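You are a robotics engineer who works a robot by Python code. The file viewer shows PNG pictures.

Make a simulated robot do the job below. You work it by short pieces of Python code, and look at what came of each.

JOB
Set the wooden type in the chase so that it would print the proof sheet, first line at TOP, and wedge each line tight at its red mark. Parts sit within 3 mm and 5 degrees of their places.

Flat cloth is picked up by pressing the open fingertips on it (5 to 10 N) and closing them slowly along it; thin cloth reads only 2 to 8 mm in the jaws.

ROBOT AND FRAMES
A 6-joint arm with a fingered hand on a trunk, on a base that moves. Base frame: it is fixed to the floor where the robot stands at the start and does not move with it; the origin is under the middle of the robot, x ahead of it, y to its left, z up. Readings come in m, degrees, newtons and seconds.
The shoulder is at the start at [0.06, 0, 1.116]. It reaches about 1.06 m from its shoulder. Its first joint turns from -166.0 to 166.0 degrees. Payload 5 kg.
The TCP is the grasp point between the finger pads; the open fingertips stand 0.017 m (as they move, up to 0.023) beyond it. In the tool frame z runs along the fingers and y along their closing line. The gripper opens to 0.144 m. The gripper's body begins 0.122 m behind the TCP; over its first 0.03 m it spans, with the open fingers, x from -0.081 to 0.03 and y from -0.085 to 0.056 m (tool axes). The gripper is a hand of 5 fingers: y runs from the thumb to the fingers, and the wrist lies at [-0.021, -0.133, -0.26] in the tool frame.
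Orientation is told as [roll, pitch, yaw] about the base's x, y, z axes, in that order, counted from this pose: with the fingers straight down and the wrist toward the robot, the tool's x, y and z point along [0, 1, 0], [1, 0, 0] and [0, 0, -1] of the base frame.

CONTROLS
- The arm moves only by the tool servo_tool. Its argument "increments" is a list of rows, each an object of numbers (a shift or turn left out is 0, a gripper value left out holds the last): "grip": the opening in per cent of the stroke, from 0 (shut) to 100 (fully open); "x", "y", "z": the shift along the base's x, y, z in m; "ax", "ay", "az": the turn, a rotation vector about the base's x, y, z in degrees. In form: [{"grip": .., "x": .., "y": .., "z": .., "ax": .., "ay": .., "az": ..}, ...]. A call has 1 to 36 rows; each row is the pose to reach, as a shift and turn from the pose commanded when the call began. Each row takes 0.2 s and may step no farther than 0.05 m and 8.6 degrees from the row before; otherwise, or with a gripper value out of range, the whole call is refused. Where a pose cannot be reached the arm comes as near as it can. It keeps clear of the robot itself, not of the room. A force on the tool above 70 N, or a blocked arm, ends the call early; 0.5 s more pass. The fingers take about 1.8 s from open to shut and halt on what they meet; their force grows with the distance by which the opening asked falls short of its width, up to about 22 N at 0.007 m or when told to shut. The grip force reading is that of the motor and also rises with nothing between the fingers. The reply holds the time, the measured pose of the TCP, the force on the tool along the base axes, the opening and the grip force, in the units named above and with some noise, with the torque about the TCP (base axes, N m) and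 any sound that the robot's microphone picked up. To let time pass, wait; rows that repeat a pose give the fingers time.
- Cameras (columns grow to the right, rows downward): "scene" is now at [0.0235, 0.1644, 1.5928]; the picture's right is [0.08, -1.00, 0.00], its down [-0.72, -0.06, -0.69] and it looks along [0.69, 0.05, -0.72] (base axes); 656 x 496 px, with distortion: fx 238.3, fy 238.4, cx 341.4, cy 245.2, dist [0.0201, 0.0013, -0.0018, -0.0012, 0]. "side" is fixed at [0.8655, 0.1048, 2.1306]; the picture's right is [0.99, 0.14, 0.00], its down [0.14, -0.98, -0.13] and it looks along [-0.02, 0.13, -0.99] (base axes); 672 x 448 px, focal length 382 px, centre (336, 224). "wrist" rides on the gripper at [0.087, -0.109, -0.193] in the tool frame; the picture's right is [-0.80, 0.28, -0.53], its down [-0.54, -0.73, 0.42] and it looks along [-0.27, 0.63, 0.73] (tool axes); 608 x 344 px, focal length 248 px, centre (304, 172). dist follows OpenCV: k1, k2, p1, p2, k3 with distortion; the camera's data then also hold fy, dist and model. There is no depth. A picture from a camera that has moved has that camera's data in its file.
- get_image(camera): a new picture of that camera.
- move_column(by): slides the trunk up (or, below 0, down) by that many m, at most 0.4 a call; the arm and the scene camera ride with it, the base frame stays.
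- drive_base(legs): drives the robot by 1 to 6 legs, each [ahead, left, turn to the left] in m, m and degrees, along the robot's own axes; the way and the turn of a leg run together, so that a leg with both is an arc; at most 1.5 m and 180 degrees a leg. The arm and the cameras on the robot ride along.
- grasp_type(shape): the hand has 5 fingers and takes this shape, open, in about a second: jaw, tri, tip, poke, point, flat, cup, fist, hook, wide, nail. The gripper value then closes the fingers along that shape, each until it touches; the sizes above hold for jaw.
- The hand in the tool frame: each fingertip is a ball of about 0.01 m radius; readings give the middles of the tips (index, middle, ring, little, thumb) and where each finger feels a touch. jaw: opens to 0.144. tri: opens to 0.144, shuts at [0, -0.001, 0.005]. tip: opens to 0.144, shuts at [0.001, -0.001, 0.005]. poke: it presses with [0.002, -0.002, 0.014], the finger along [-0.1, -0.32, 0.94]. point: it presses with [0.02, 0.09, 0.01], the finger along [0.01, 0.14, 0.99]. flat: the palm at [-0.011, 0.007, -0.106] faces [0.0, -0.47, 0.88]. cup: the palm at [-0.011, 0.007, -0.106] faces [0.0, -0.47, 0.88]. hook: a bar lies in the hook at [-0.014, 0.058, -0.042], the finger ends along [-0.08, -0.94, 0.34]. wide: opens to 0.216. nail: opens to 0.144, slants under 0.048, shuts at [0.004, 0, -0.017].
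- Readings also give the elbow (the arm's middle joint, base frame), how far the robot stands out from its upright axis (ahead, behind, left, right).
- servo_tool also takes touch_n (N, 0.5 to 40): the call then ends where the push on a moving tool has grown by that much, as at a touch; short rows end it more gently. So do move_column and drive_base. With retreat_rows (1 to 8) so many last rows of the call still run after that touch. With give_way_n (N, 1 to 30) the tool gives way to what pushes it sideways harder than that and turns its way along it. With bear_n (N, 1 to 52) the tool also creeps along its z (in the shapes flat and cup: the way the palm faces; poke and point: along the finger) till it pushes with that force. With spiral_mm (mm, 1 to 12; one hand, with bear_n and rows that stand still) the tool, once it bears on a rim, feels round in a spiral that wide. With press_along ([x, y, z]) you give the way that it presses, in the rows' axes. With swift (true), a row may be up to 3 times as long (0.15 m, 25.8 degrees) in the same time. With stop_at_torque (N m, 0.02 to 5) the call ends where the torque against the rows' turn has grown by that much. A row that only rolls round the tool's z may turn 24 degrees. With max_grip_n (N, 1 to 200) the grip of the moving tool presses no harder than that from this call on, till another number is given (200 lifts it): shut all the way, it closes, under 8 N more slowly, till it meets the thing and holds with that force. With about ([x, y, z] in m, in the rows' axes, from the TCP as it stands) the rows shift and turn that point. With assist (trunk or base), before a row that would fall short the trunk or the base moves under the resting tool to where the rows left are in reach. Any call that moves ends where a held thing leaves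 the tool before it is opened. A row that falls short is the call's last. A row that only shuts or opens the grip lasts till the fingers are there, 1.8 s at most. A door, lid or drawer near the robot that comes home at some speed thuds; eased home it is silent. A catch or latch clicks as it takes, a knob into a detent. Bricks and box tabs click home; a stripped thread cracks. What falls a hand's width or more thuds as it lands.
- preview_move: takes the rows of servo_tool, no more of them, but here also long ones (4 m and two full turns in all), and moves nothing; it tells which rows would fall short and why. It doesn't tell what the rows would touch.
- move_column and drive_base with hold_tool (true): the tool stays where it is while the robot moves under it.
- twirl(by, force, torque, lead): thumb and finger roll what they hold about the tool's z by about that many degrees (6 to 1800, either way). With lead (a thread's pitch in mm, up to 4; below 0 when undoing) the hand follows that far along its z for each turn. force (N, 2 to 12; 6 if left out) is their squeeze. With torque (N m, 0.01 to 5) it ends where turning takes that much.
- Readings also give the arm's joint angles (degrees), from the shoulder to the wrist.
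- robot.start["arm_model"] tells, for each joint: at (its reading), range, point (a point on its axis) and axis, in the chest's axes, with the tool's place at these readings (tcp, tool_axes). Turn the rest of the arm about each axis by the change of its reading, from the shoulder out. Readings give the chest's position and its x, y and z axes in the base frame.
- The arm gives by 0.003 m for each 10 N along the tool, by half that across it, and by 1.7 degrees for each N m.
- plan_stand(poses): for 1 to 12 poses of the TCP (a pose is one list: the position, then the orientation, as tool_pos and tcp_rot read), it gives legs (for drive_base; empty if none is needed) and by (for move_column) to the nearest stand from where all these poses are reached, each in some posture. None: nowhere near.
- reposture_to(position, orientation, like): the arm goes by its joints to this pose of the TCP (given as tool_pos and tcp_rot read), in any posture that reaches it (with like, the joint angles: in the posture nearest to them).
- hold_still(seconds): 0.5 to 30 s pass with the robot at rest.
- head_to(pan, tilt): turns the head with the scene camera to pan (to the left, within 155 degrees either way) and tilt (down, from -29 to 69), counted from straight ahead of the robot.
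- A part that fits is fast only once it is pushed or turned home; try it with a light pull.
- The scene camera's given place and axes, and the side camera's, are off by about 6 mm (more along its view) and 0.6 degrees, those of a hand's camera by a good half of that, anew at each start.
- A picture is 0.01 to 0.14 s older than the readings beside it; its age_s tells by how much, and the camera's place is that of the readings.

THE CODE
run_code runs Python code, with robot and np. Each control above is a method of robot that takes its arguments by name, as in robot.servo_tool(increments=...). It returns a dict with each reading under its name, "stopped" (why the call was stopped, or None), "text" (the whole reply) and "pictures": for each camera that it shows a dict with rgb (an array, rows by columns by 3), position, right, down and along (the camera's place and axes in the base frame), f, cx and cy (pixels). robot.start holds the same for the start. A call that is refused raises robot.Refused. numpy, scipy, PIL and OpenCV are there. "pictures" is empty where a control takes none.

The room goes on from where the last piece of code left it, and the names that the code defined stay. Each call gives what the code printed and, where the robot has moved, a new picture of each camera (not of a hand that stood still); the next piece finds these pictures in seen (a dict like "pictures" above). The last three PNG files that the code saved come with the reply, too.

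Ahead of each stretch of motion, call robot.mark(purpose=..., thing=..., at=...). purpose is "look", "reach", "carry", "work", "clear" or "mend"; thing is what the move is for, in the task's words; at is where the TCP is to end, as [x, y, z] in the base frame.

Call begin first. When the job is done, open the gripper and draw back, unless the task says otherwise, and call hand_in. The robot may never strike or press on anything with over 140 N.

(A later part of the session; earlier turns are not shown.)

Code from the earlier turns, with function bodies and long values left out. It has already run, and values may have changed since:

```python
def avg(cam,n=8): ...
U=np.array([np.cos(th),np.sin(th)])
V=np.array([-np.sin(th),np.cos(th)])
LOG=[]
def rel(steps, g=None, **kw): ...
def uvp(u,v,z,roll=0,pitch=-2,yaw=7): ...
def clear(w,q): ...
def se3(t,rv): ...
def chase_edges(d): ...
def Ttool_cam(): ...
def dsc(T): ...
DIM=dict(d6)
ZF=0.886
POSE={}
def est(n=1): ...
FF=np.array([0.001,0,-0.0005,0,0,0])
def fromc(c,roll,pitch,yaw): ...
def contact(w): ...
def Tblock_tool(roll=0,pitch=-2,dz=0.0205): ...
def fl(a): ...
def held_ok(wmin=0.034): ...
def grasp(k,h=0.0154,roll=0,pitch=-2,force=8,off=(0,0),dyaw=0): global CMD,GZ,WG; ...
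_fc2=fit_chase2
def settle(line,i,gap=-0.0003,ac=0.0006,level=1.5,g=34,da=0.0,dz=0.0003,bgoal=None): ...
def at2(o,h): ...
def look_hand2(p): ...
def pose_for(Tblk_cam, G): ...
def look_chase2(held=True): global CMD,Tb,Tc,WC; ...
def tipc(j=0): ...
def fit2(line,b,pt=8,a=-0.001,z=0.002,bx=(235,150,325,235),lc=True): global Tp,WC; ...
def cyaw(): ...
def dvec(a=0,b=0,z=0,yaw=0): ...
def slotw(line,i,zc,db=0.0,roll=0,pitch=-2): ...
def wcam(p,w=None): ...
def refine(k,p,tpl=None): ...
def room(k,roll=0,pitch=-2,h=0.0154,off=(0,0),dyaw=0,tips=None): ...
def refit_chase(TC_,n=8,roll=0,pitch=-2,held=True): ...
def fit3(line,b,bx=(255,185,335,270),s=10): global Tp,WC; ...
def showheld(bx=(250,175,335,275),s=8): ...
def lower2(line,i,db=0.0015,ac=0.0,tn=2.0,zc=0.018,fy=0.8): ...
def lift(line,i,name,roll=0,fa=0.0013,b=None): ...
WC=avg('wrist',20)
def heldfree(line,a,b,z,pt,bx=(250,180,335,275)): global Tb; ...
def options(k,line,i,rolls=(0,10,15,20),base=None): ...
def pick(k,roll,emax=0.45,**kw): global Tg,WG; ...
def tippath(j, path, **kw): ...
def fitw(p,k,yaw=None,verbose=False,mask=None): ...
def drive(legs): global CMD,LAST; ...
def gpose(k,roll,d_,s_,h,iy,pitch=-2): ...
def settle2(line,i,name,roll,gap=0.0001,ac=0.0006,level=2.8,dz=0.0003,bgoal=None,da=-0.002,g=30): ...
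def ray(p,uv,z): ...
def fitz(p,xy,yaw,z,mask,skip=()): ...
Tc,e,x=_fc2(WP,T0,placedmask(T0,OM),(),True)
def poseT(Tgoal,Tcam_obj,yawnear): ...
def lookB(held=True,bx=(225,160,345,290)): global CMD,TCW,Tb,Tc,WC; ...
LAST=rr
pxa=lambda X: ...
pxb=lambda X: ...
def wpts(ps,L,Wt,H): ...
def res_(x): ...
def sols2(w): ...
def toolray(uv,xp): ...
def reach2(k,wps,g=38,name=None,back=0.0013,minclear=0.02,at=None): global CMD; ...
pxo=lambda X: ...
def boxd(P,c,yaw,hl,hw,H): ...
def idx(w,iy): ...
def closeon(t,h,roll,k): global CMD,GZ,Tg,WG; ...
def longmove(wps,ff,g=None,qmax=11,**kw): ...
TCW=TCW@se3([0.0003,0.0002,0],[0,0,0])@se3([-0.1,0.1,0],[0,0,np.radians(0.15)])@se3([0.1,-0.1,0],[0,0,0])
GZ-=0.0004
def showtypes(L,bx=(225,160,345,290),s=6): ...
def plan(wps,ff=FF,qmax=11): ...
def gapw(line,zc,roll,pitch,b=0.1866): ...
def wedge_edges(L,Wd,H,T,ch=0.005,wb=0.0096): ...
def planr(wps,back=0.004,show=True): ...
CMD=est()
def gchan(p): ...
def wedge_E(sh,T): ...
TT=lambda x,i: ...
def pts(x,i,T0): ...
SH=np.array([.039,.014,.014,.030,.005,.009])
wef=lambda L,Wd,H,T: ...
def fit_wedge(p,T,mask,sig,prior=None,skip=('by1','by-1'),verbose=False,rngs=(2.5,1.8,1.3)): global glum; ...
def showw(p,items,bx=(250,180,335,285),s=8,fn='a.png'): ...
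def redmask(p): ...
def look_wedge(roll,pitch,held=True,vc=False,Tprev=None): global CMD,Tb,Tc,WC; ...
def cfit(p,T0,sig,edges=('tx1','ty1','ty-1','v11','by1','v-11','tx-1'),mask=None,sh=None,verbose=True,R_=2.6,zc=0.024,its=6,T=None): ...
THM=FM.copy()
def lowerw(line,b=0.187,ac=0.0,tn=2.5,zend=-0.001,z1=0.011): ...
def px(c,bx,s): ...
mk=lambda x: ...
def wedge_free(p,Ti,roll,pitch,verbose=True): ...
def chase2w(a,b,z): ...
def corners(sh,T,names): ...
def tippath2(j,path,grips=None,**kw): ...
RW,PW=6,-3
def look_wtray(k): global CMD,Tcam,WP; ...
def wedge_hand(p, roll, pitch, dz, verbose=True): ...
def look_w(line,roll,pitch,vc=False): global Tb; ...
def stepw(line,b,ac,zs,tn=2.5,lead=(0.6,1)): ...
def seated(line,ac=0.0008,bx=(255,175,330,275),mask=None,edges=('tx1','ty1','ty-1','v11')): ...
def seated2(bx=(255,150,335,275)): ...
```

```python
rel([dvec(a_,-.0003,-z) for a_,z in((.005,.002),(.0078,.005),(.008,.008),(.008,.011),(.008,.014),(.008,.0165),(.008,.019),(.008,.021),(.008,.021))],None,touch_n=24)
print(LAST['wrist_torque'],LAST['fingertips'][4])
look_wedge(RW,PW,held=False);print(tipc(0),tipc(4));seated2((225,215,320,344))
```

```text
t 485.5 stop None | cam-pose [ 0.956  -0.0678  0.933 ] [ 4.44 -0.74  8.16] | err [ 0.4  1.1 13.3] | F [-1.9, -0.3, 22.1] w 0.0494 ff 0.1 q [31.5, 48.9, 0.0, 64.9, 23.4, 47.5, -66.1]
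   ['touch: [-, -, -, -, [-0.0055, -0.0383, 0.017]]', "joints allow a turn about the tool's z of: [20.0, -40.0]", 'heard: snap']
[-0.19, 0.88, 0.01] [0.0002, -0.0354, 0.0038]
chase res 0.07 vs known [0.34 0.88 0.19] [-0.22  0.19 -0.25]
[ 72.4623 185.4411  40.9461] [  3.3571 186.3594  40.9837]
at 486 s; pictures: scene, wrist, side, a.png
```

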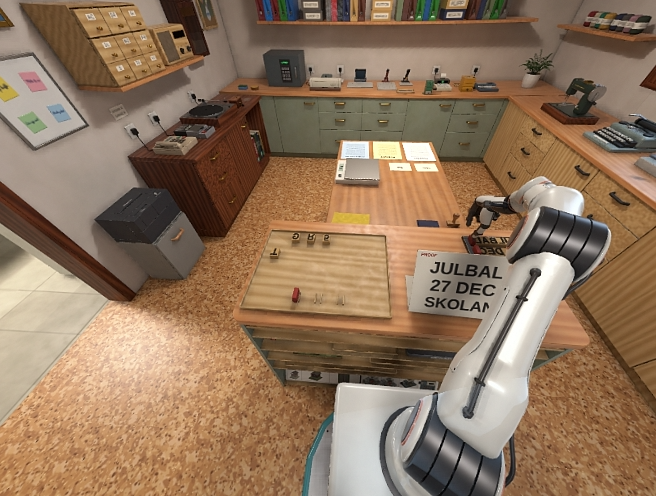

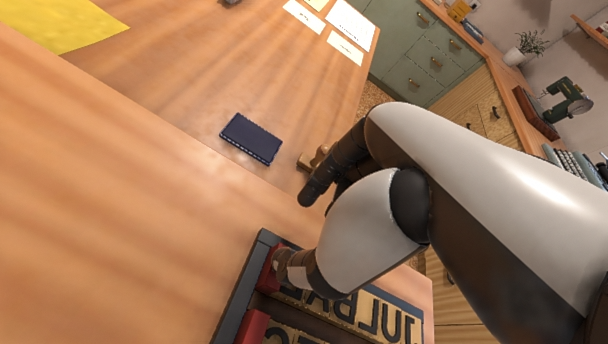

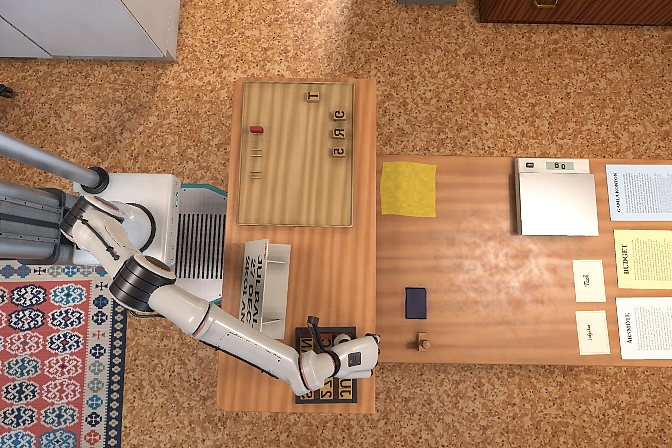

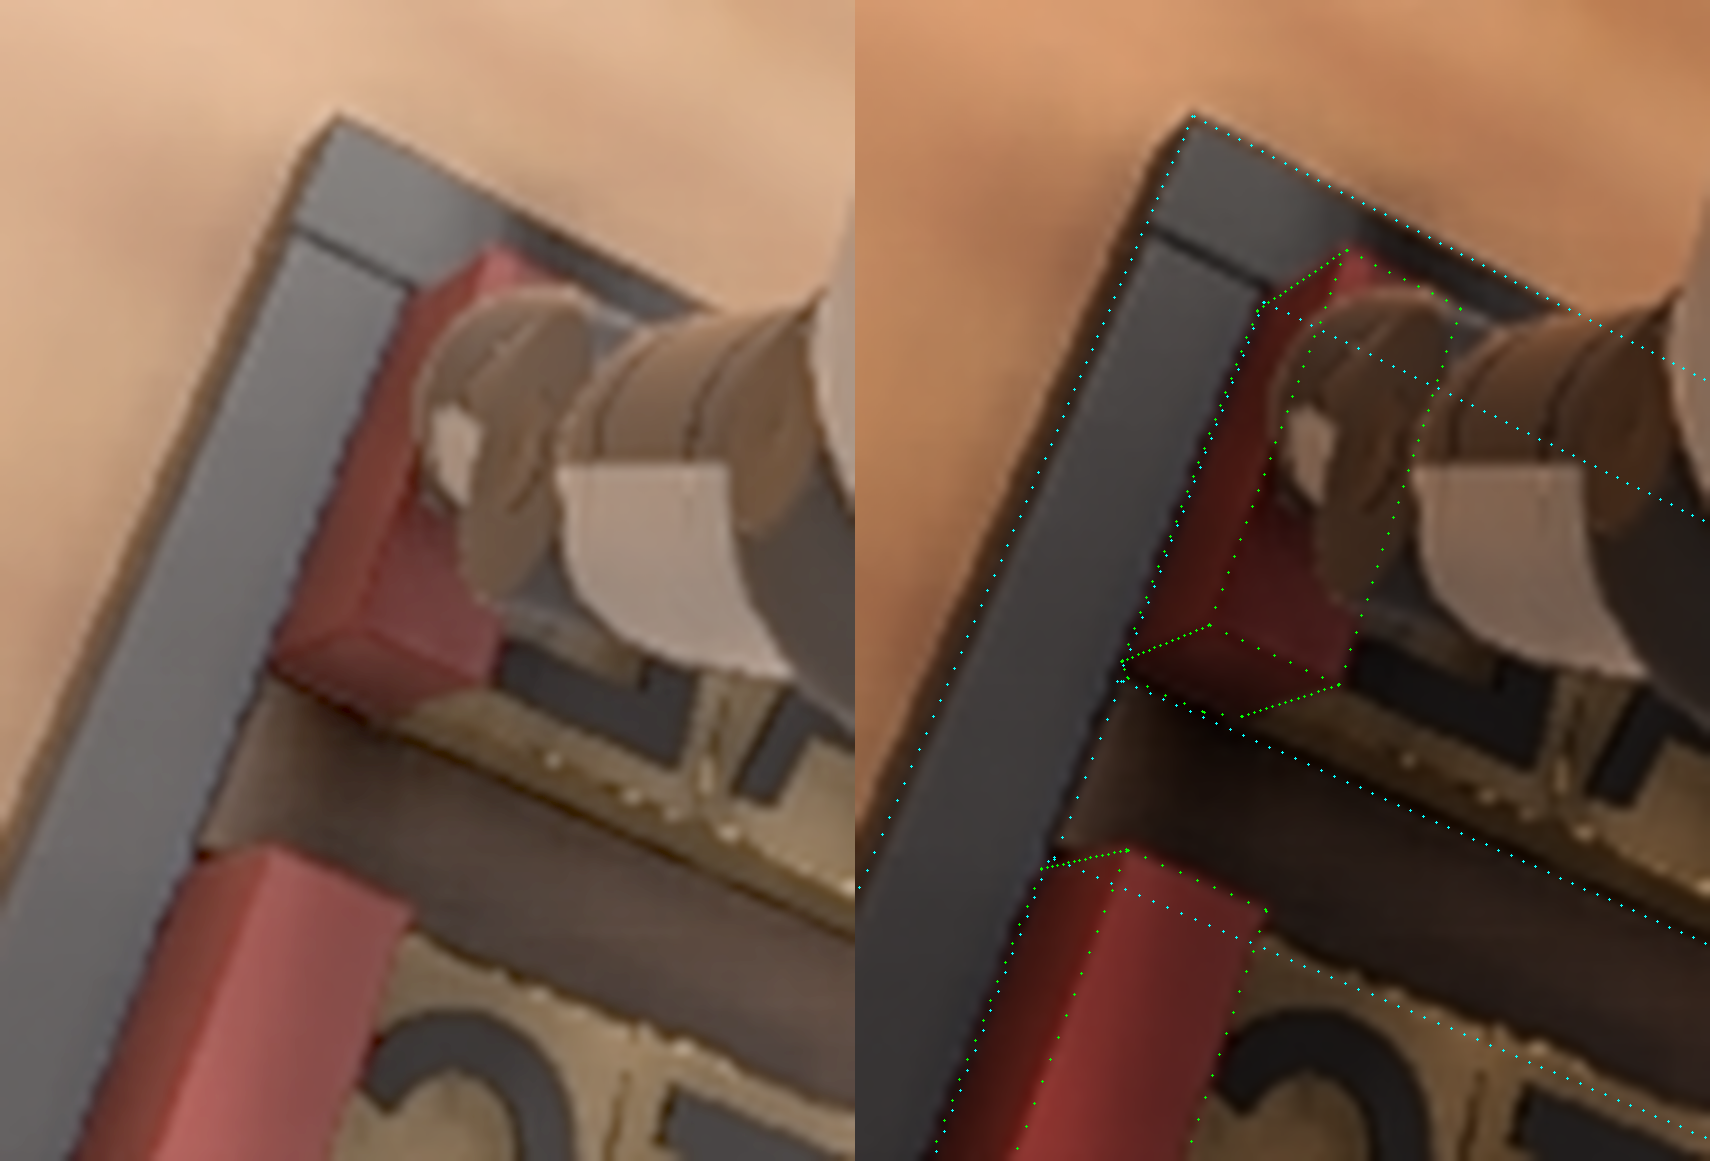

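```python
REAL=CMD.copy();CMD=LOG[-1][0].copy();print(np.round((REAL-CMD)*[1e3,1e3,1e3,1,1,1],1))
for r_,p_ in((17,-2),(19,-2),(20,-2),(20,-1),(18,0)):
    o=[np.round(sols2(fromc(np.r_[POSE['W1'][:2],z],r_,p_,7))).astype(int).tolist() for z in(0.9105,0.942)]
    c=[[(round(float(clear(w_,q)[0]),3),clear(w_,q)[1]) for q in sols2(w_)] for w_ in(gapw(2,0.911,r_,p_),gapw(2,0.929,r_,p_,b=.192))]
    print(r_,p_,o,c)
RW,PW=19,-2
w=fromc(np.r_[POSE['W1'][:2],0.942],RW,PW,POSE['W1'][2])
wps=[CMD+dvec(0,0,.03),uvp(.925,-.08,.972,2,1,8.2),uvp(.89,.09,.98,-2,2,8),uvp(.80,.30,.98,0,2,7),w+np.r_[0.06*U-0.03*V,0.026,-7,1.5,0],w]
planr(wps,back=0)
```

```text
[ 0.7  0.1 13.4 -0.4  0.8 -0.3]
17 -2 [[[-47, 6, 139, -107, 20, 143]], [[-47, 1, 138, -90, 20, 125]]] [[(0.027, 'cam')], [(0.032, 'arm4')]]
19 -2 [[[-46, 6, 140, -115, 19, 152]], [[-46, 1, 139, -96, 18, 133]]] [[(0.028, 'cam')], [(0.036, 'arm4')]]
20 -2 [[[-45, 6, 140, -120, 19, 158]], [[-45, 1, 140, -100, 17, 138]]] [[(0.028, 'cam')], [(0.038, 'arm4')]]
20 -1 [[[-45, 6, 140, -117, 17, 155]], [[-45, 1, 139, -95, 16, 134]]] [[(0.03, 'cam')], [(0.039, 'arm4')]]
18 0 [[[-45, 6, 138, -103, 17, 141]], [[-45, 1, 137, -83, 17, 120]]] [[(0.031, 'cam')], [(0.037, 'arm4')]]
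[ 0.94  -0.185  0.931] [ 5. -2.  8.] [ 32  48  66  26  47 -68] 0.0000 0.107 arm3
[ 0.939 -0.174  0.958] [ 5. -1.  8.] [ 31  46  67  23  48 -66] 0.0000 0.130 arm3
[ 0.933 -0.133  0.966] [ 3. -0.  8.] [ 27  41  74  21  44 -61] 0.0000 0.138 arm4
[ 0.927 -0.09   0.971] [2. 1. 8.] [ 24  36  80  19  40 -55] 0.0000 0.138 arm4
[ 0.92  -0.048  0.974] [1. 1. 8.] [ 20  32  85  16  36 -48] 0.0000 0.135 arm4
[ 0.912 -0.006  0.977] [-0.  2.  8.] [ 15  29  90  12  32 -40] 0.0000 0.131 arm4
[0.904 0.037 0.979] [-1.  2.  8.] [ 11  26  94   6  30 -31] 0.0001 0.125 arm4
[0.894 0.078 0.98 ] [-2.  2.  8.] [  6  24  98   0  28 -21] 0.0000 0.117 arm4
[0.881 0.12  0.98 ] [-2.  2.  8.] [  2  21 101  -6  26 -11] 0.0000 0.108 arm4
[0.868 0.16  0.98 ] [-2.  2.  8.] [ -2  19 104 -12  25  -1] 0.0000 0.105 arm4
[0.852 0.201 0.98 ] [-1.  2.  7.] [ -7  18 107 -19  25   9] 0.0000 0.112 arm4
[0.834 0.24  0.98 ] [-1.  2.  7.] [-11  16 109 -25  25  19] 0.0000 0.127 arm4
[0.814 0.278 0.98 ] [-0.  2.  7.] [-16  14 111 -31  26  29] 0.0000 0.145 hand
[0.791 0.314 0.98 ] [0. 2. 7.] [-21  13 113 -36  27  38] 0.0000 0.164 hand
[0.765 0.349 0.979] [2. 2. 7.] [-25  11 116 -40  27  46] 0.0000 0.182 fing
[0.737 0.381 0.978] [5. 1. 7.] [-29   9 120 -44  25  55] 0.0000 0.199 fing
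[0.707 0.412 0.976] [8. 0. 7.] [-33   6 124 -49  24  66] 0.0001 0.219 fing
[0.676 0.438 0.973] [11. -0.  7.] [-37   4 128 -56  22  80] 0.0000 0.237 fing
[0.65  0.454 0.969] [14. -1.  7.] [-41   2 131 -65  20  93] 0.0000 0.250 fing
[0.632 0.463 0.961] [16. -1.  7.] [-43   2 134 -74  19 107] 0.0000 0.257 fing
[0.618 0.47  0.953] [17. -2.  7.] [-44   1 137 -85  18 120] 0.0000 0.261 fing
[0.608 0.473 0.948] [19. -2.  7.] [-45   1 138 -94  18 130] 0.0001 0.264 fing
[0.605 0.474 0.946] [19. -2.  7.] [-46   1 139 -97  18 133] 0.0000 0.265 fing
at 486 s; pictures: none, as the robot has not moved
```

```python
RW,PW=19,-1
w=fromc(np.r_[POSE['W1'][:2],0.942],RW,PW,POSE['W1'][2])
wps=[CMD+dvec(0,0,.02),CMD+dvec(0,0.002,.038),uvp(.925,-.08,.974,2,1,8.2),uvp(.89,.09,.98,-2,2,8),uvp(.80,.30,.98,0,2,7),w+np.r_[0.06*U-0.03*V,0.026,-7,1.0,0],w]
reach2('W1',wps,g=35,name='wedge',back=0,at=fl(np.r_[POSE['W1'][:2],.916]))
print([l for l in LAST['text'].split('\n') if 'heard' in l])
new=look_wtray('W1');print(LAST['fingertips'][0],LAST['fingertips'][4])
```

```text
rows 22 ikerr 0.0001 clear 0.106 arm4 qend [-45.   1. 138. -92.  17. 129.] min|q6| 17.0
t 490.9 stop None | cam-pose [0.5443 0.5464 0.9435] [18.83 -1.13  6.61] | err [ 1.3  1.7 -2.5] | F [0.0, -0.7, 0.4] w 0.0498 ff 0.2 q [-44.9, 1.2, 0.0, 138.3, -91.4, 17.0, 128.6]
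   ["joints allow a turn about the tool's z of: [200.0, 0.0]"]
   real-wanted [ 1.9  1.2 -2.6 -0.2 -0.1 -0.3]
[]
{'tx1': (11, 0.04), 'ty1': (29, 0.48), 'v11': (20, -0.07), 'ty-1': (24, -0.14)}
W1 [0.5405 0.5462 6.1779] [-1.7 -0.1 -0.7] 0.15798206174676263
[-0.0007, 0.0351, 0.0066] [0.0, -0.0363, 0.0041]
at 491 s; pictures: scene, wrist, side, a.png
```

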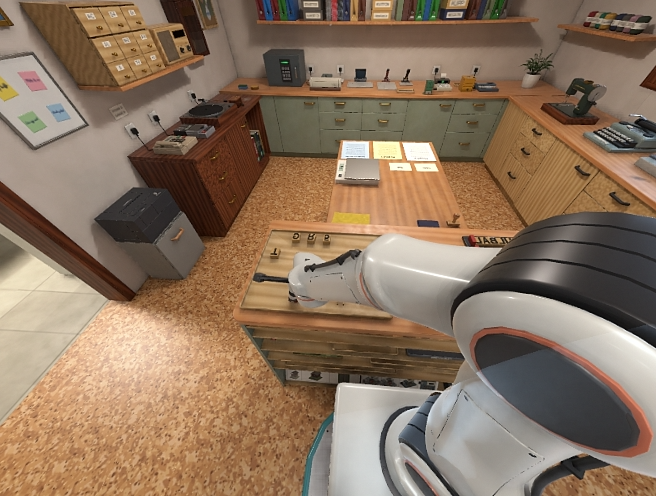

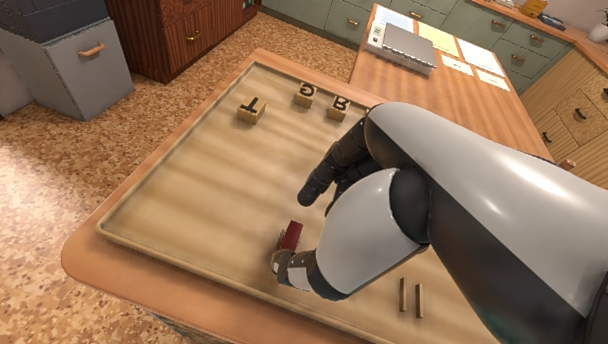

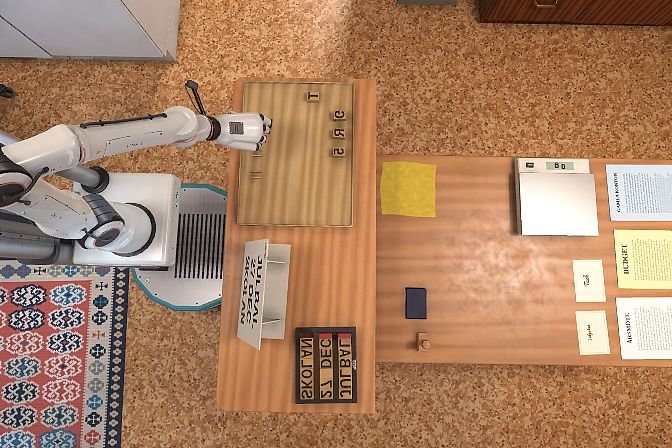

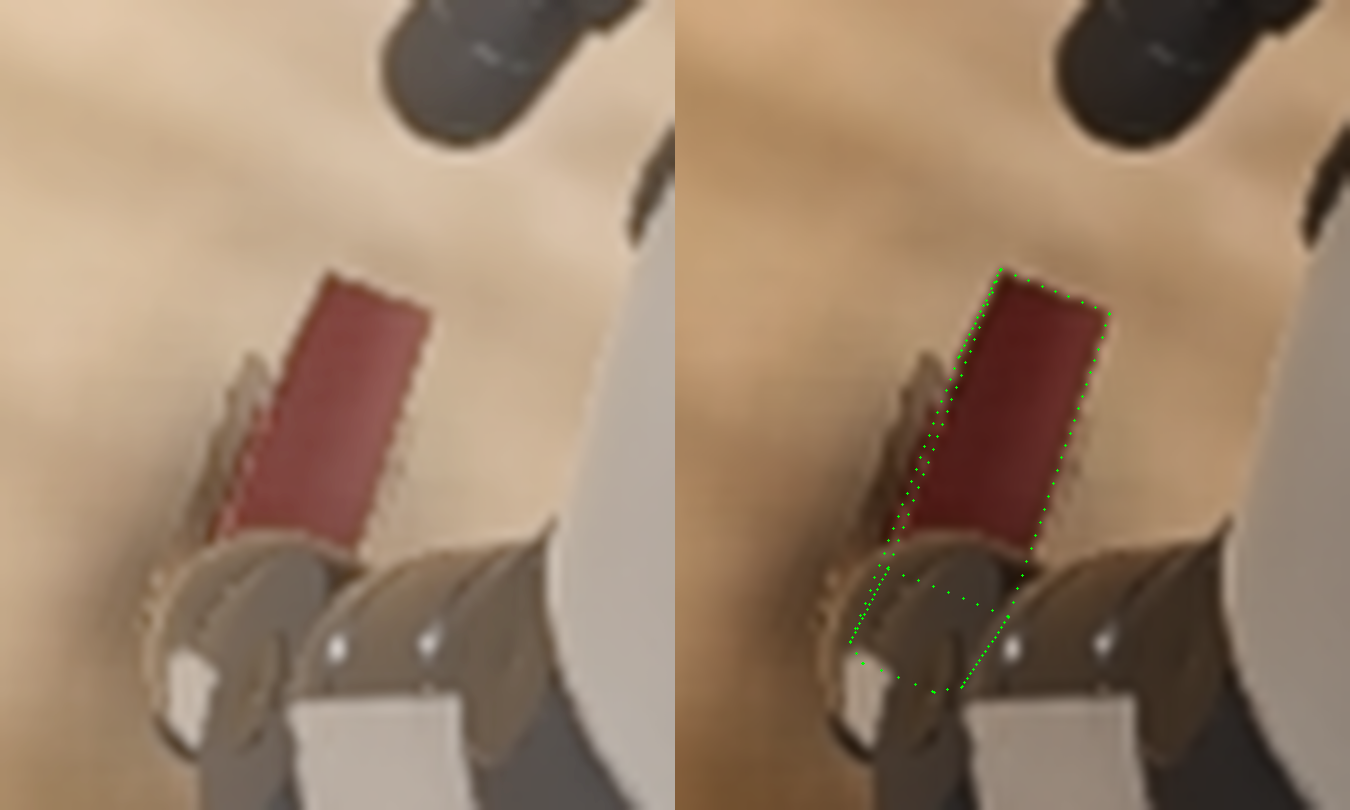

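```python
POSE['W1']=np.array([0.5411,0.5462,6.8])
grasp('W1',h=0.0249,roll=RW,pitch=PW,force=12,off=(0.0022,0.0005))
held_ok(0.030);print(GZ-ZF)
def wedge_hand(p,roll,pitch,dz,verbose=True):
    Tn=Ttool_cam()@Tblock_tool(roll,pitch,dz);ed=('tx1','ty1','ty-1')
    T,e=cfit(p,Tn,(.002,.002,.0007,.004,.004,.02),edges=ed,mask=THM,verbose=False)
    T,e=cfit(p,Tn,(.002,.002,.0007,.004,.004,.02),edges=ed,mask=THM,R_=1.8,T=T,verbose=verbose)
    print('wedge in hand vs nominal',*dsc(np.linalg.inv(Tn)@T),'res',round(e,2));return T,e
WG=avg('wrist',20);Tg,e=wedge_hand(WG,RW,PW,GZ-ZF-.0005)
showw(WG,[(Tg,wedge_E(SH,Tg),(0,255,0))],(260,190,325,265),11)
```

```text
t 493.1 stop None | cam-pose [0.5411 0.5454 0.9179] [18.87 -1.    7.12] | err [-0.4  0.2  2.5] | F [0.2, -0.8, 0.2] w 0.036 ff 12.3 q [-44.9, 4.8, 0.0, 139.4, -109.4, 17.2, 146.9]
   ['touch: [[0.0016, 0.0212, 0.0051], -, -, -, [-0.0002, -0.0185, 0.0041]]', "joints allow a turn about the tool's z of: [0.0, 0.0]"]
   at grasp real-wanted [-0.6 -0.2  2.9 -0.1  0.   0.3]
   tips [0.0011, 0.029, 0.0063] [0.0003, -0.0289, 0.0045]
0.031134656277005512
{'tx1': (11, 0.03), 'ty1': (32, 0.38), 'ty-1': (30, -0.14)}
wedge in hand vs nominal [-0.73 -0.62  0.11] [-0.01  0.    0.22] res 0.18
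at 493 s; pictures: scene, wrist, side, a.png
```

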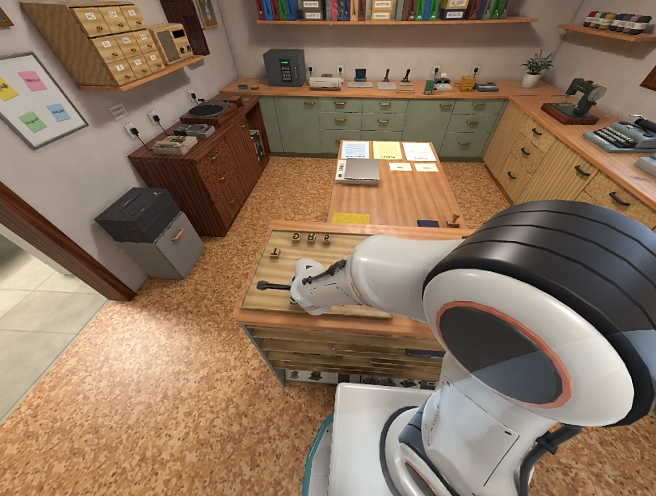

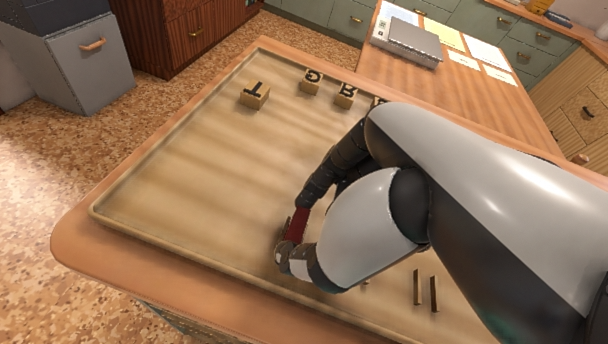

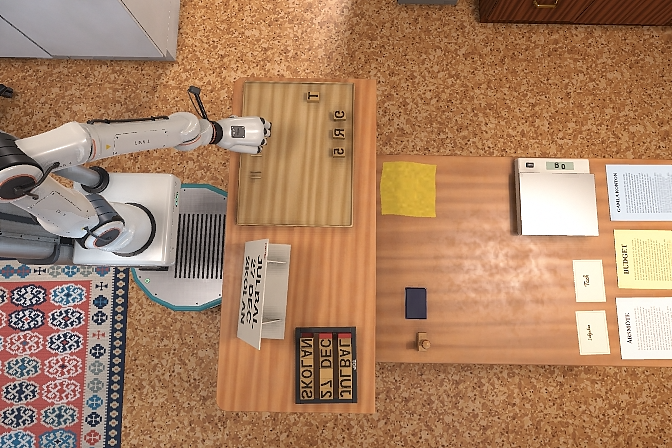

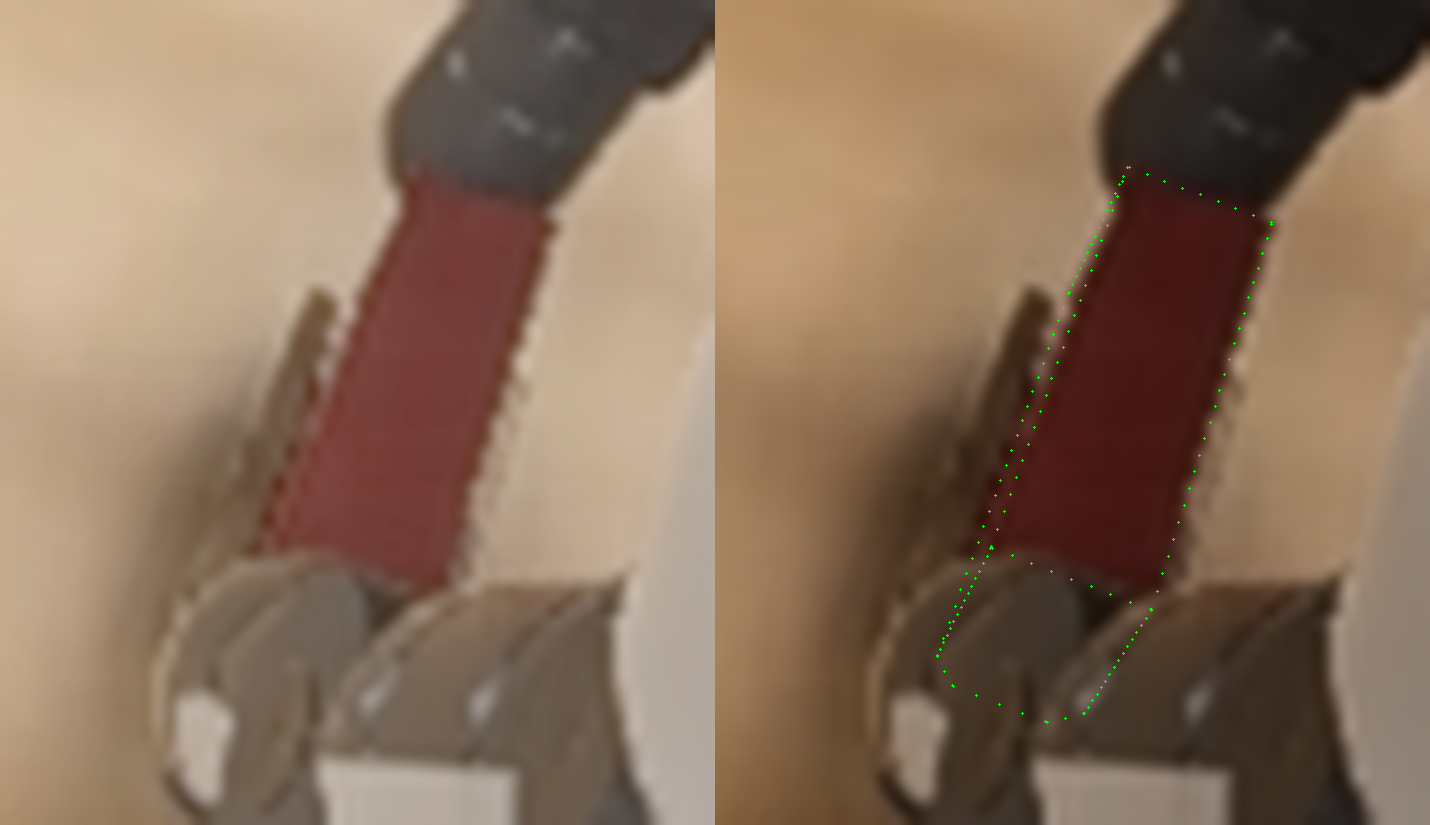

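```python
CMD=est();robot.mark(purpose='mend',thing='wedge',at=fl(CMD[:3]-[0,0,.003]))
z0=contact(CMD)[2]-ZF
rel([np.zeros(6),dvec(0,-.0004,-.0028),dvec(0,-.0004,-.0028)],[29.5,29.5,0],max_grip_n=12)
e_=est();h_=0.5*((contact(e_)[2]-ZF)+(z0-.0028));print(z0,contact(e_)[2]-ZF);GZ=ZF+h_+0.0048;CMD=0.5*(CMD+e_)
held_ok(0.030)
WG=avg('wrist',20);Tg,e=wedge_hand(WG,RW,PW,GZ-ZF-.0005)
showw(WG,[(Tg,wedge_E(SH,Tg),(0,255,0))],(260,190,325,265),11)
```

```text
t 495.2 stop None | cam-pose [0.5416 0.5444 0.9149] [18.93 -1.05  7.  ] | err [ 0.6 -0.3 -0.6] | F [-1.1, 0.3, 0.1] w 0.0337 ff 11.6 q [-44.8, 5.1, 0.0, 139.6, -111.4, 17.3, 148.8]
   ['touch: [[0.0003, 0.0213, 0.0049], -, -, -, [-0.0005, -0.0185, 0.0044]]', "joints allow a turn about the tool's z of: [0.0, 0.0]"]
0.02776931255401105 0.02435344750437185
   tips [0.0007, 0.027, 0.0049] [0.0001, -0.0268, 0.0038]
{'tx1': (11, -0.0), 'ty1': (32, 0.53), 'ty-1': (32, -0.31)}
wedge in hand vs nominal [ 1.15 -0.11  0.33] [-0.01 -0.    0.48] res 0.37
at 495 s; pictures: scene, wrist, side, a.png
```

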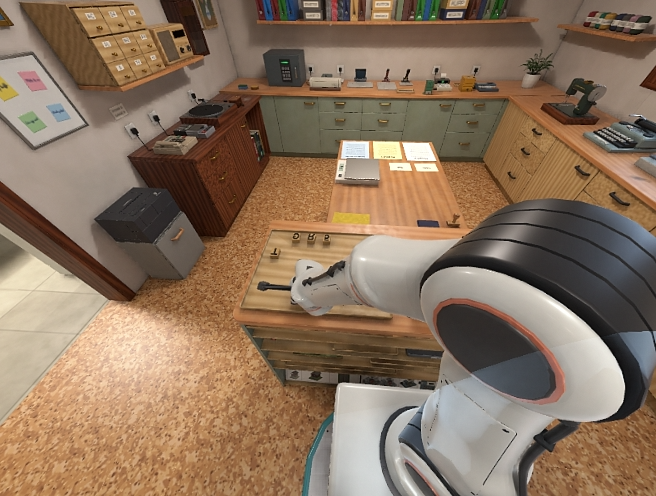

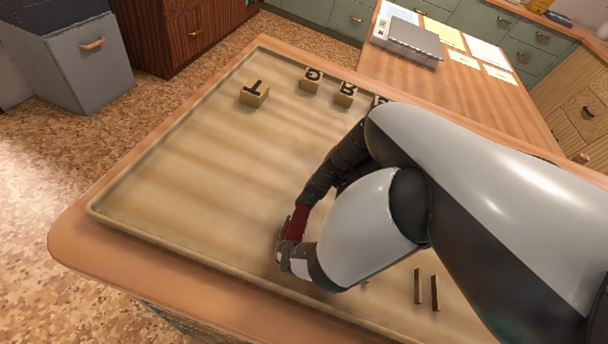

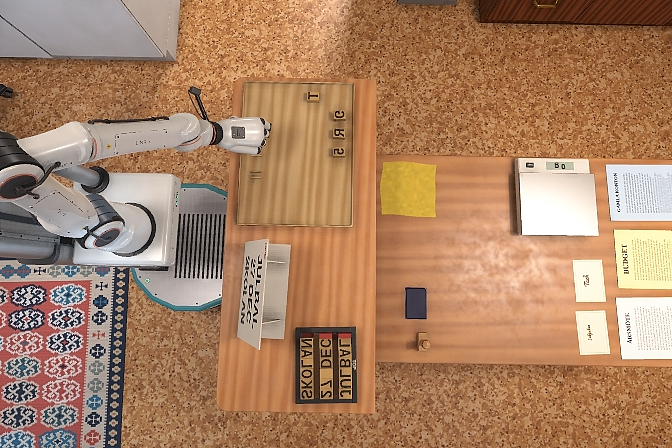

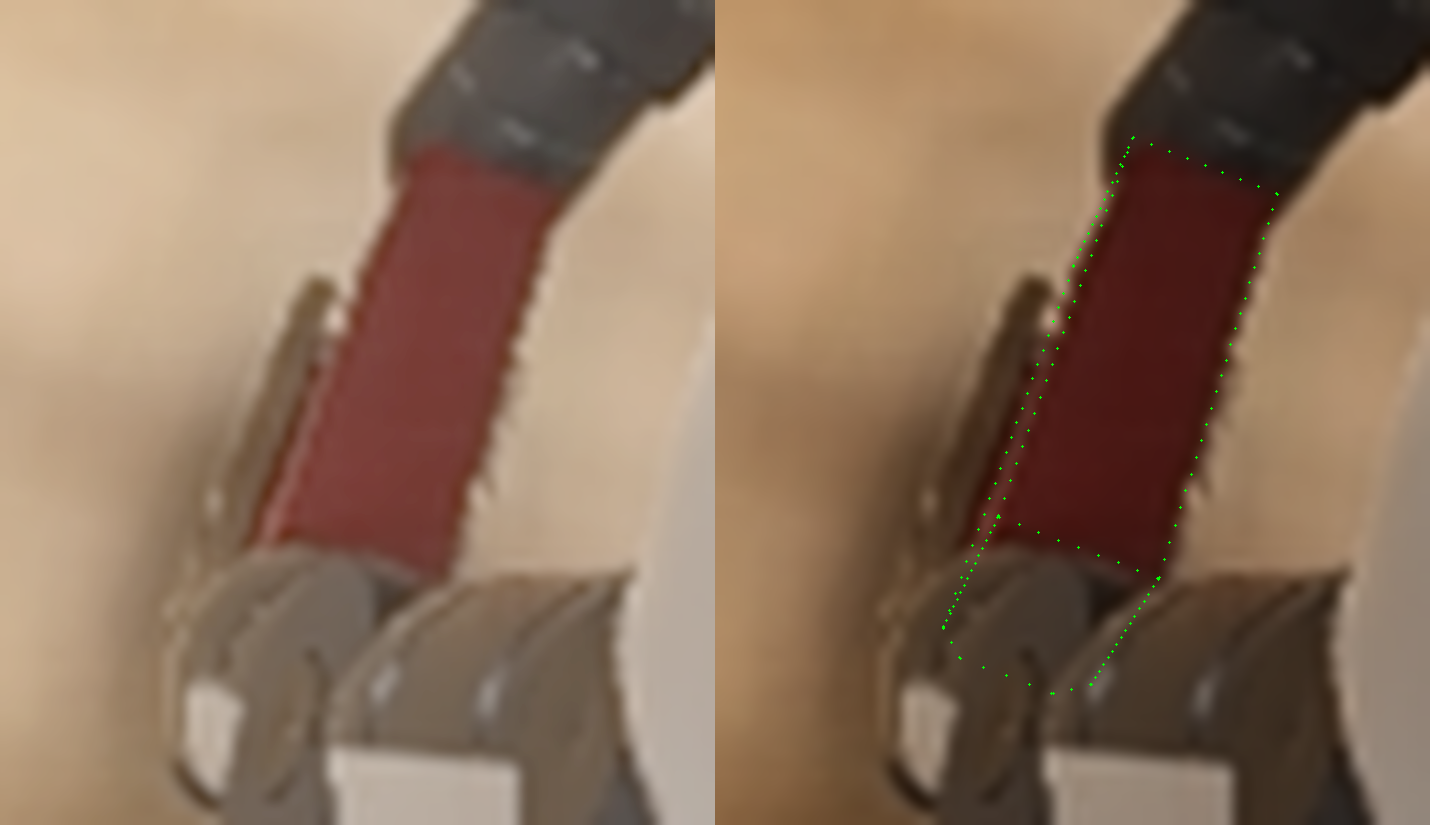

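```python
w=gapw(2,0.8877+0.0246+0.0165,RW,PW,b=0.1915)+dvec(0.0008,0,0)
pre=[CMD+[0,0,.034,0,0,0],uvp(.68,.435,.975,11,0,7),uvp(.81,.27,.98,0,2,7),uvp(.89,.03,.978,8,1,8),uvp(.858,-.11,.972,16,0,8.6)]
wps=pre+[w+dvec(0.014,0.018,0.026),w+dvec(0.002,0.004,0.009),w]
D,Q=plan(wps);print(np.abs(Q[:,4]).min())
Ti=np.linalg.inv(TCW)
for d_ in D[-7:]:
    c=Ti@np.r_[contact(d_),1];print(np.round(c[:3]*1e3-[0,0,24.6],1))
```

```text
27 ik 0.0001 [(0.115, 'arm4'), (0.103, 'arm4'), (0.097, 'arm4'), (0.098, 'arm4'), (0.104, 'arm4'), (0.109, 'arm4'), (0.108, 'arm4'), (0.102, 'arm4'), (0.093, 'arm4'), (0.081, 'arm4'), (0.061, 'arm4'), (0.046, 'arm4'), (0.035, 'thumb'), (0.037, 'arm4')] [ 45.  37.  88.  37.  61. -90.]
16.823556112840034
[-13.7 359.7  60.2]
[-24.3 317.4  58.6]
[-37.6 276.   56.3]
[-61.7 240.7  52.4]
[-96.2 214.9  45.3]
[-113.9  196.1   26.7]
[-116.2  191.7   17. ]
at 495 s; pictures: none, as the robot has not moved
```

```python
robot.mark(purpose='carry',thing='wedge',at=fl(gapw(2,0.9115,RW,PW)))
longmove(wps,FF)
assert not LAST['stopped']
look_w(2,RW,PW,vc=True)
```

```text
rows 27 ikerr 0.0001 clear 0.035 thumb qend [ 45.  37.  88.  37.  61. -90.] min|q6| 17.0
t 501.6 stop None | cam-pose [ 0.8029 -0.0892  0.9337] [18.88 -0.9   8.7 ] | err [ 1.1 -0.2 -0.1] | F [0.6, 0.5, 0.0] w 0.0333 ff 12.1 q [44.6, 37.0, 0.0, 88.1, 36.4, 60.4, -89.5]
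   ['touch: [[-0.0002, 0.0212, 0.005], -, -, -, [-0.0002, -0.0187, 0.0042]]', "joints allow a turn about the tool's z of: [160.0, -70.0]"]
   real-wanted [-0.  -0.3  0.4 -0.1  0.1 -0. ]
{'of': (3, -0.01), 'or': (6, -0.01), 'on': (35, -0.0)}
chase res 0.08 vs known [ 0.98  0.   -0.02] [-0.19  0.2   0.02]
{'tx1': (11, -0.01), 'ty1': (32, 0.27), 'ty-1': (32, -0.3)}
wedge in hand vs nominal [1.41 0.19 0.37] [-0.01 -0.   -0.1 ] res 0.26
held in chase [-114.89  191.36   17.71] [ 0.11 -0.1  -0.14] | a rel line: fit 1.11, tips -0.23 [-89.5 190.6  41.2] [-143.1  191.1   41.7]
at 502 s; pictures: scene, wrist, side, a.png
```

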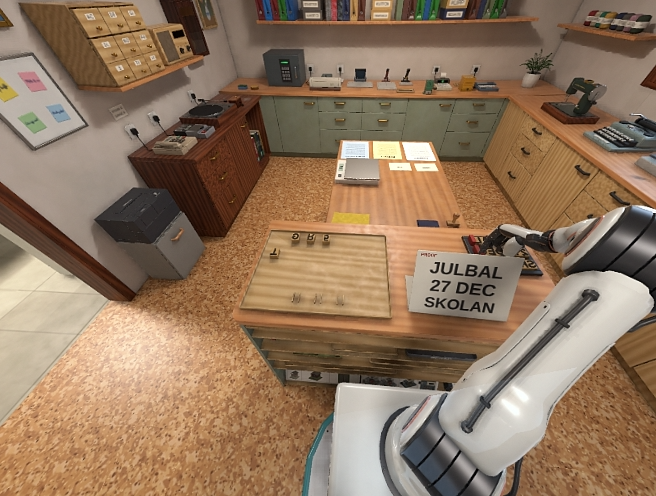

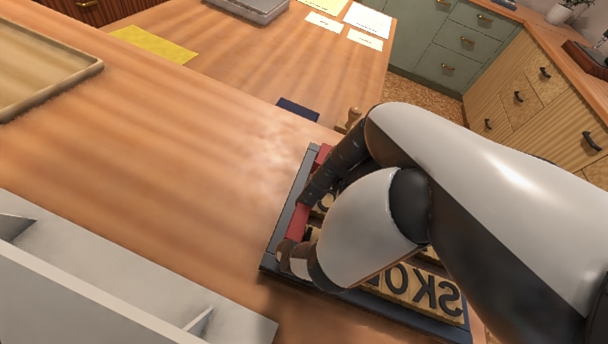

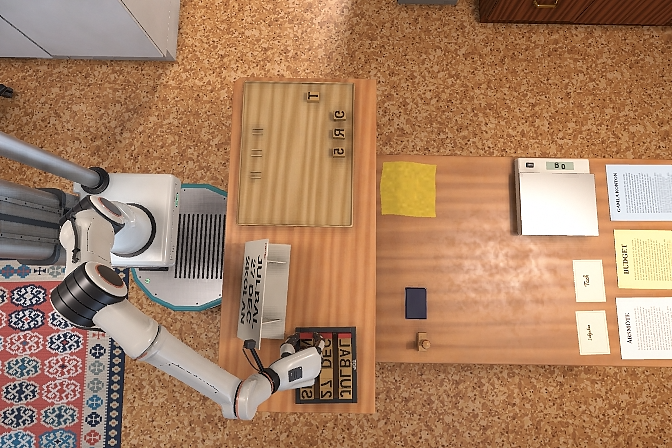

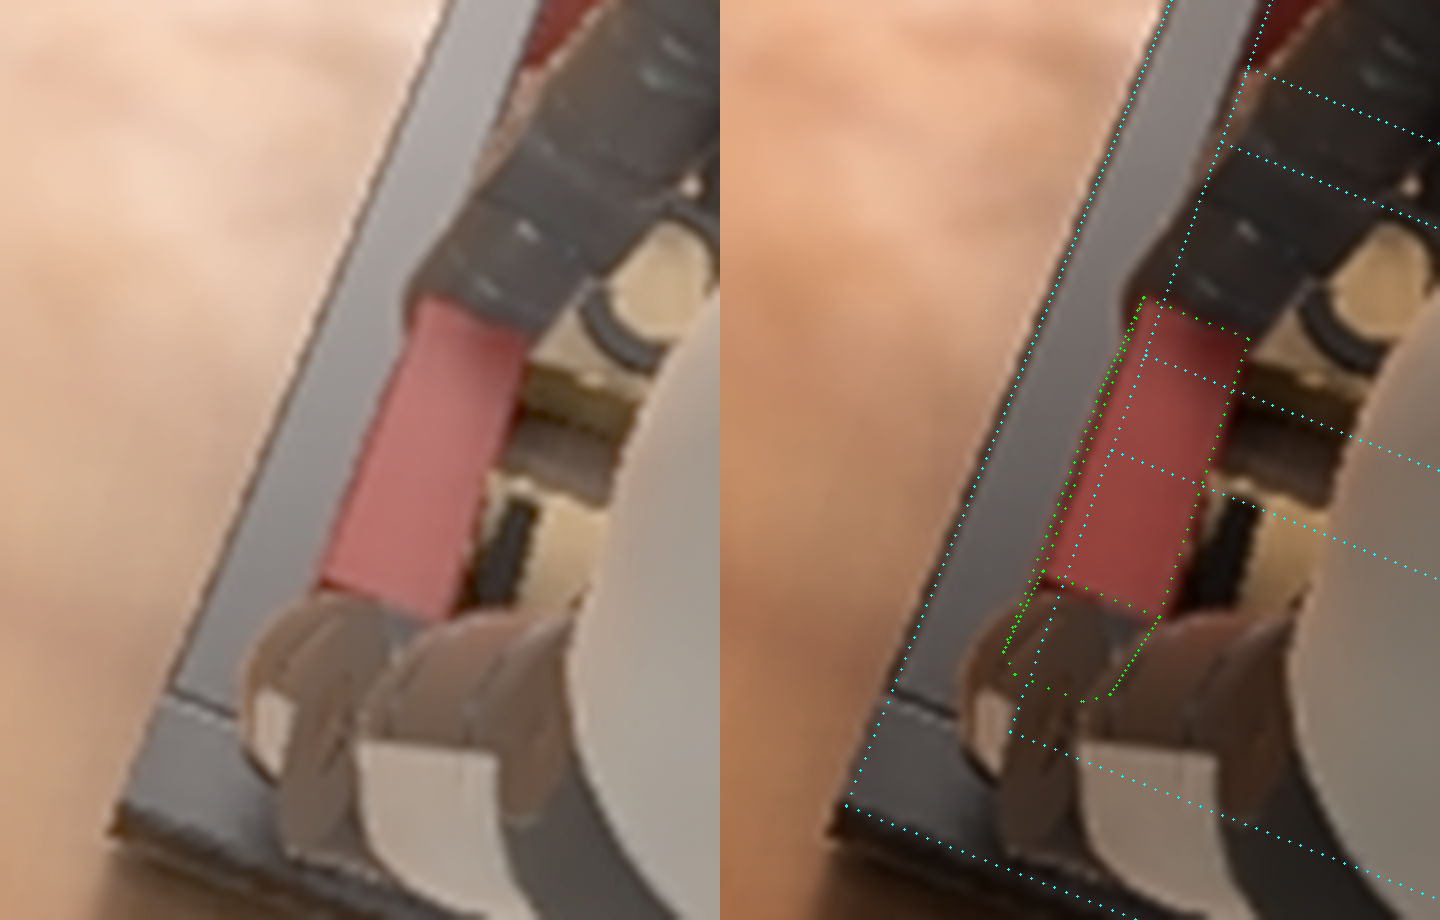

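```python
def fit_chase2(p,T0,mask,skip=('ir1','sn0'),verbose=False):
    cam=np.linalg.inv(T0)[:3,3]
    if cam[1]>0.222: skip=tuple(skip)+('ol',)
    return _fc2(p,T0,mask,skip,verbose)
look_w(2,RW,PW,vc=True)
print(np.linalg.inv(Tc)[:3,3])
stepw(2,0.1868,0.0018,[.0155,.0125,.0105,.0098],lead=(0.6,0.95,1))
look_w(2,RW,PW,vc=True)
```

```text
{'of': (4, 0.01), 'ol': (63, -0.05), 'or': (5, 0.14), 'on': (37, -0.0)}
chase res 0.08 vs known [0.64 1.01 0.56] [-0.32  0.26  0.02]
{'tx1': (11, -0.01), 'ty1': (32, 0.27), 'ty-1': (32, -0.29)}
wedge in hand vs nominal [1.41 0.18 0.37] [-0.01 -0.   -0.11] res 0.26
held in chase [-114.57  190.31   17.13] [ 0.25 -0.16 -0.15] | a rel line: fit 1.43, tips 0.10 [-89.2 189.5  40.7] [-142.8  190.    41.1]
[-0.2312  0.2058  0.2548]
   shift [ 0.9 -3.4  0.  -0.1  0.   0.1]
t 502.7 stop None | cam-pose [ 0.8029 -0.091   0.9265] [18.91 -0.86  8.72] | err [-0.8  1.7  0.1] | F [0.2, 0.2, -0.9] w 0.0332 ff 12.1 q [44.7, 38.0, 0.0, 87.5, 36.7, 60.3, -90.0]
   ['touch: [[-0.0001, 0.0212, 0.0048], -, -, -, [0.0012, -0.0179, 0.0044]]', "joints allow a turn about the tool's z of: [160.0, -70.0]"]
{'of': (4, 0.02), 'ol': (63, -0.02), 'or': (5, 0.14), 'on': (39, -0.04)}
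chase res 0.11 vs known [0.07 1.42 0.27] [-0.3   0.26  0.03]
{'tx1': (11, -0.01), 'ty1': (32, 0.21), 'ty-1': (32, -0.21)}
wedge in hand vs nominal [ 1.45 -0.05  0.34] [-0.   -0.   -0.27] res 0.19
held in chase [-114.08  187.04    9.83] [ 0.24 -0.14 -0.32] | a rel line: fit 1.92, tips 0.54 [-88.7 186.5  33.4] [-142.3  187.    33.8]
at 503 s; pictures: scene, wrist, side, a.png
```

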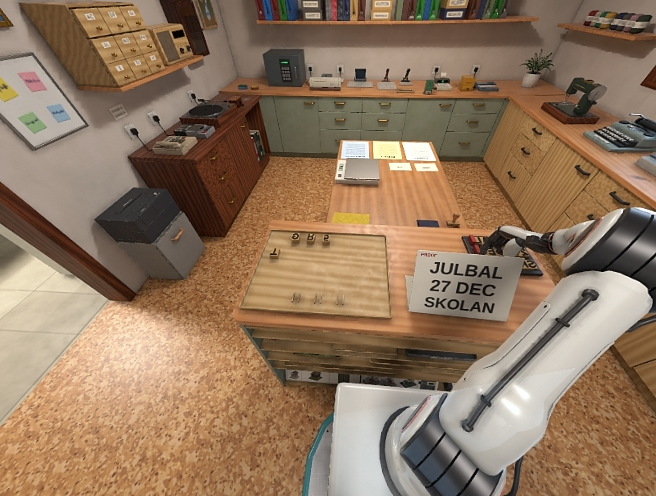

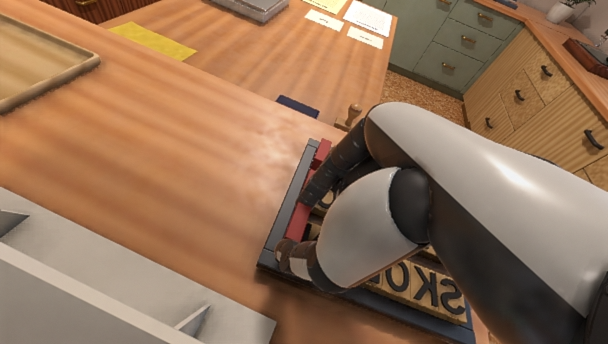

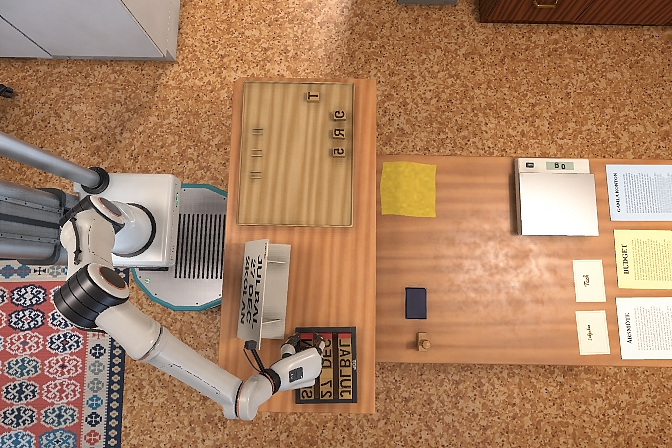

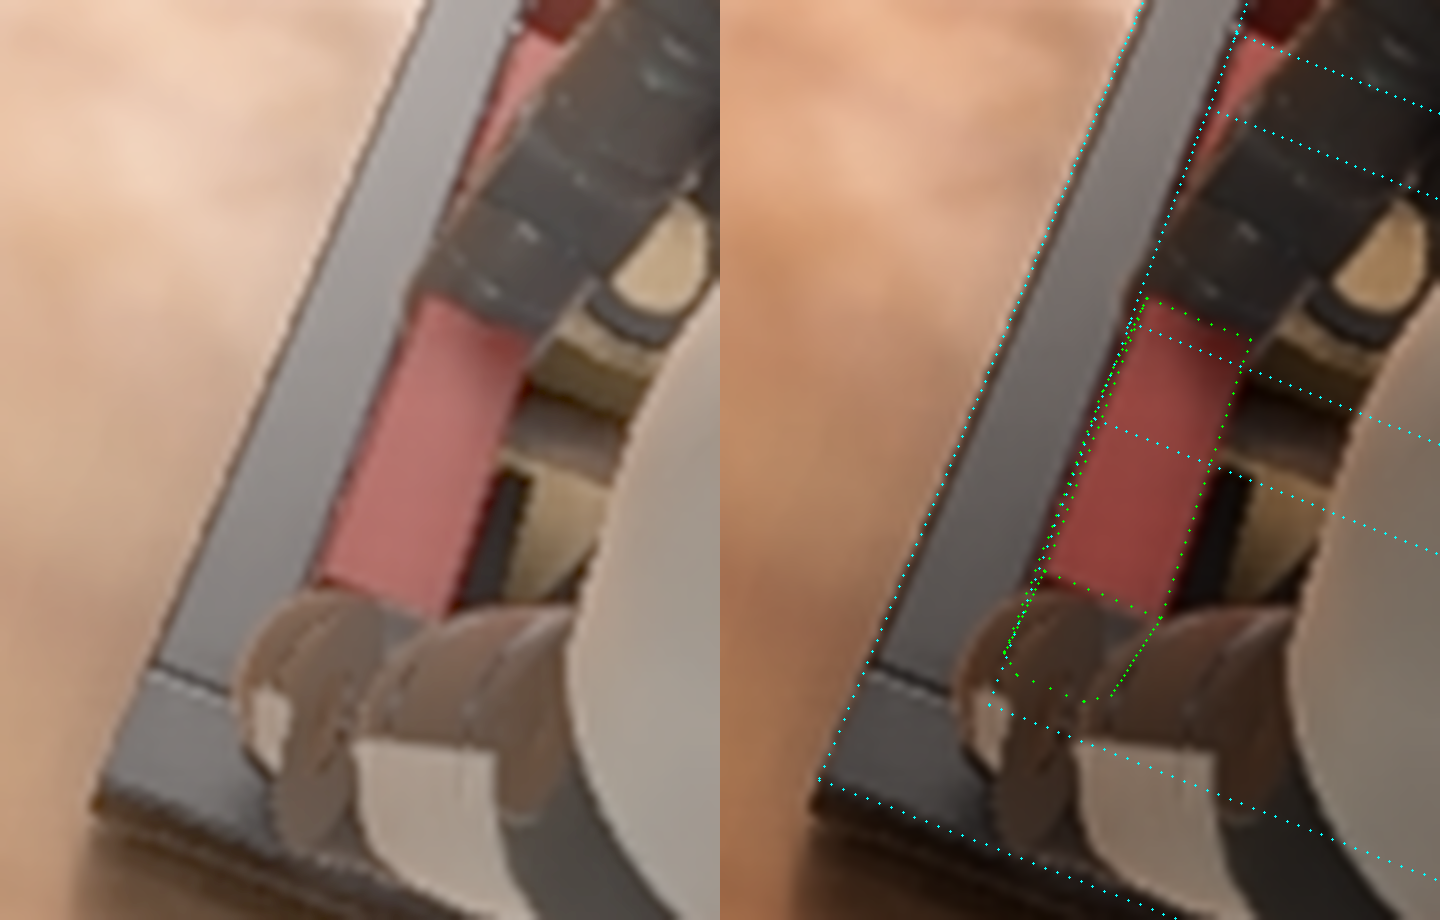

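```python
robot.mark(purpose='work',thing='wedge',at=fl(CMD[:3]+[0,0,-.009]))
stepw(2,0.1865,0.0018,[.0085,.007,.0055,.004,.0025,.0012],tn=3.5,lead=(0.8,1))
look_w(2,RW,PW);print(LAST['wrist_torque'])
```

```text
shift [-0.  -0.5  0.  -0.1  0.   0.2]
t 504.2 stop None | cam-pose [ 0.803  -0.0937  0.9183] [18.98 -0.98  8.71] | err [-0.  -1.2  0.8] | F [-1.2, 0.3, 1.2] w 0.0319 ff 11.9 q [44.8, 38.6, 0.0, 87.8, 37.5, 59.6, -90.9]
   ['touch: [[-0.0003, 0.0239, 0.0042], -, -, -, [-0.0001, -0.0183, 0.0054]]', "joints allow a turn about the tool's z of: [40.0, -70.0]"]
chase res 0.11 vs known [ 0.92  0.16 -0.07] [-0.28  0.3  -0.03]
{'tx1': (11, -0.0), 'ty1': (32, 0.21), 'ty-1': (32, -0.25)}
wedge in hand vs nominal [ 0.67 -0.21  0.3 ] [-0.01  0.    0.2 ] res 0.22
held in chase [-115.7   186.39    2.18] [ 0.22 -0.25  0.17] | a rel line: fit 0.30, tips -0.40 [-89.6 186.   25.8] [-143.4  186.4   26.8]
[-0.02, -0.05, 0.01]
at 504 s; pictures: scene, wrist, side, a.png
```

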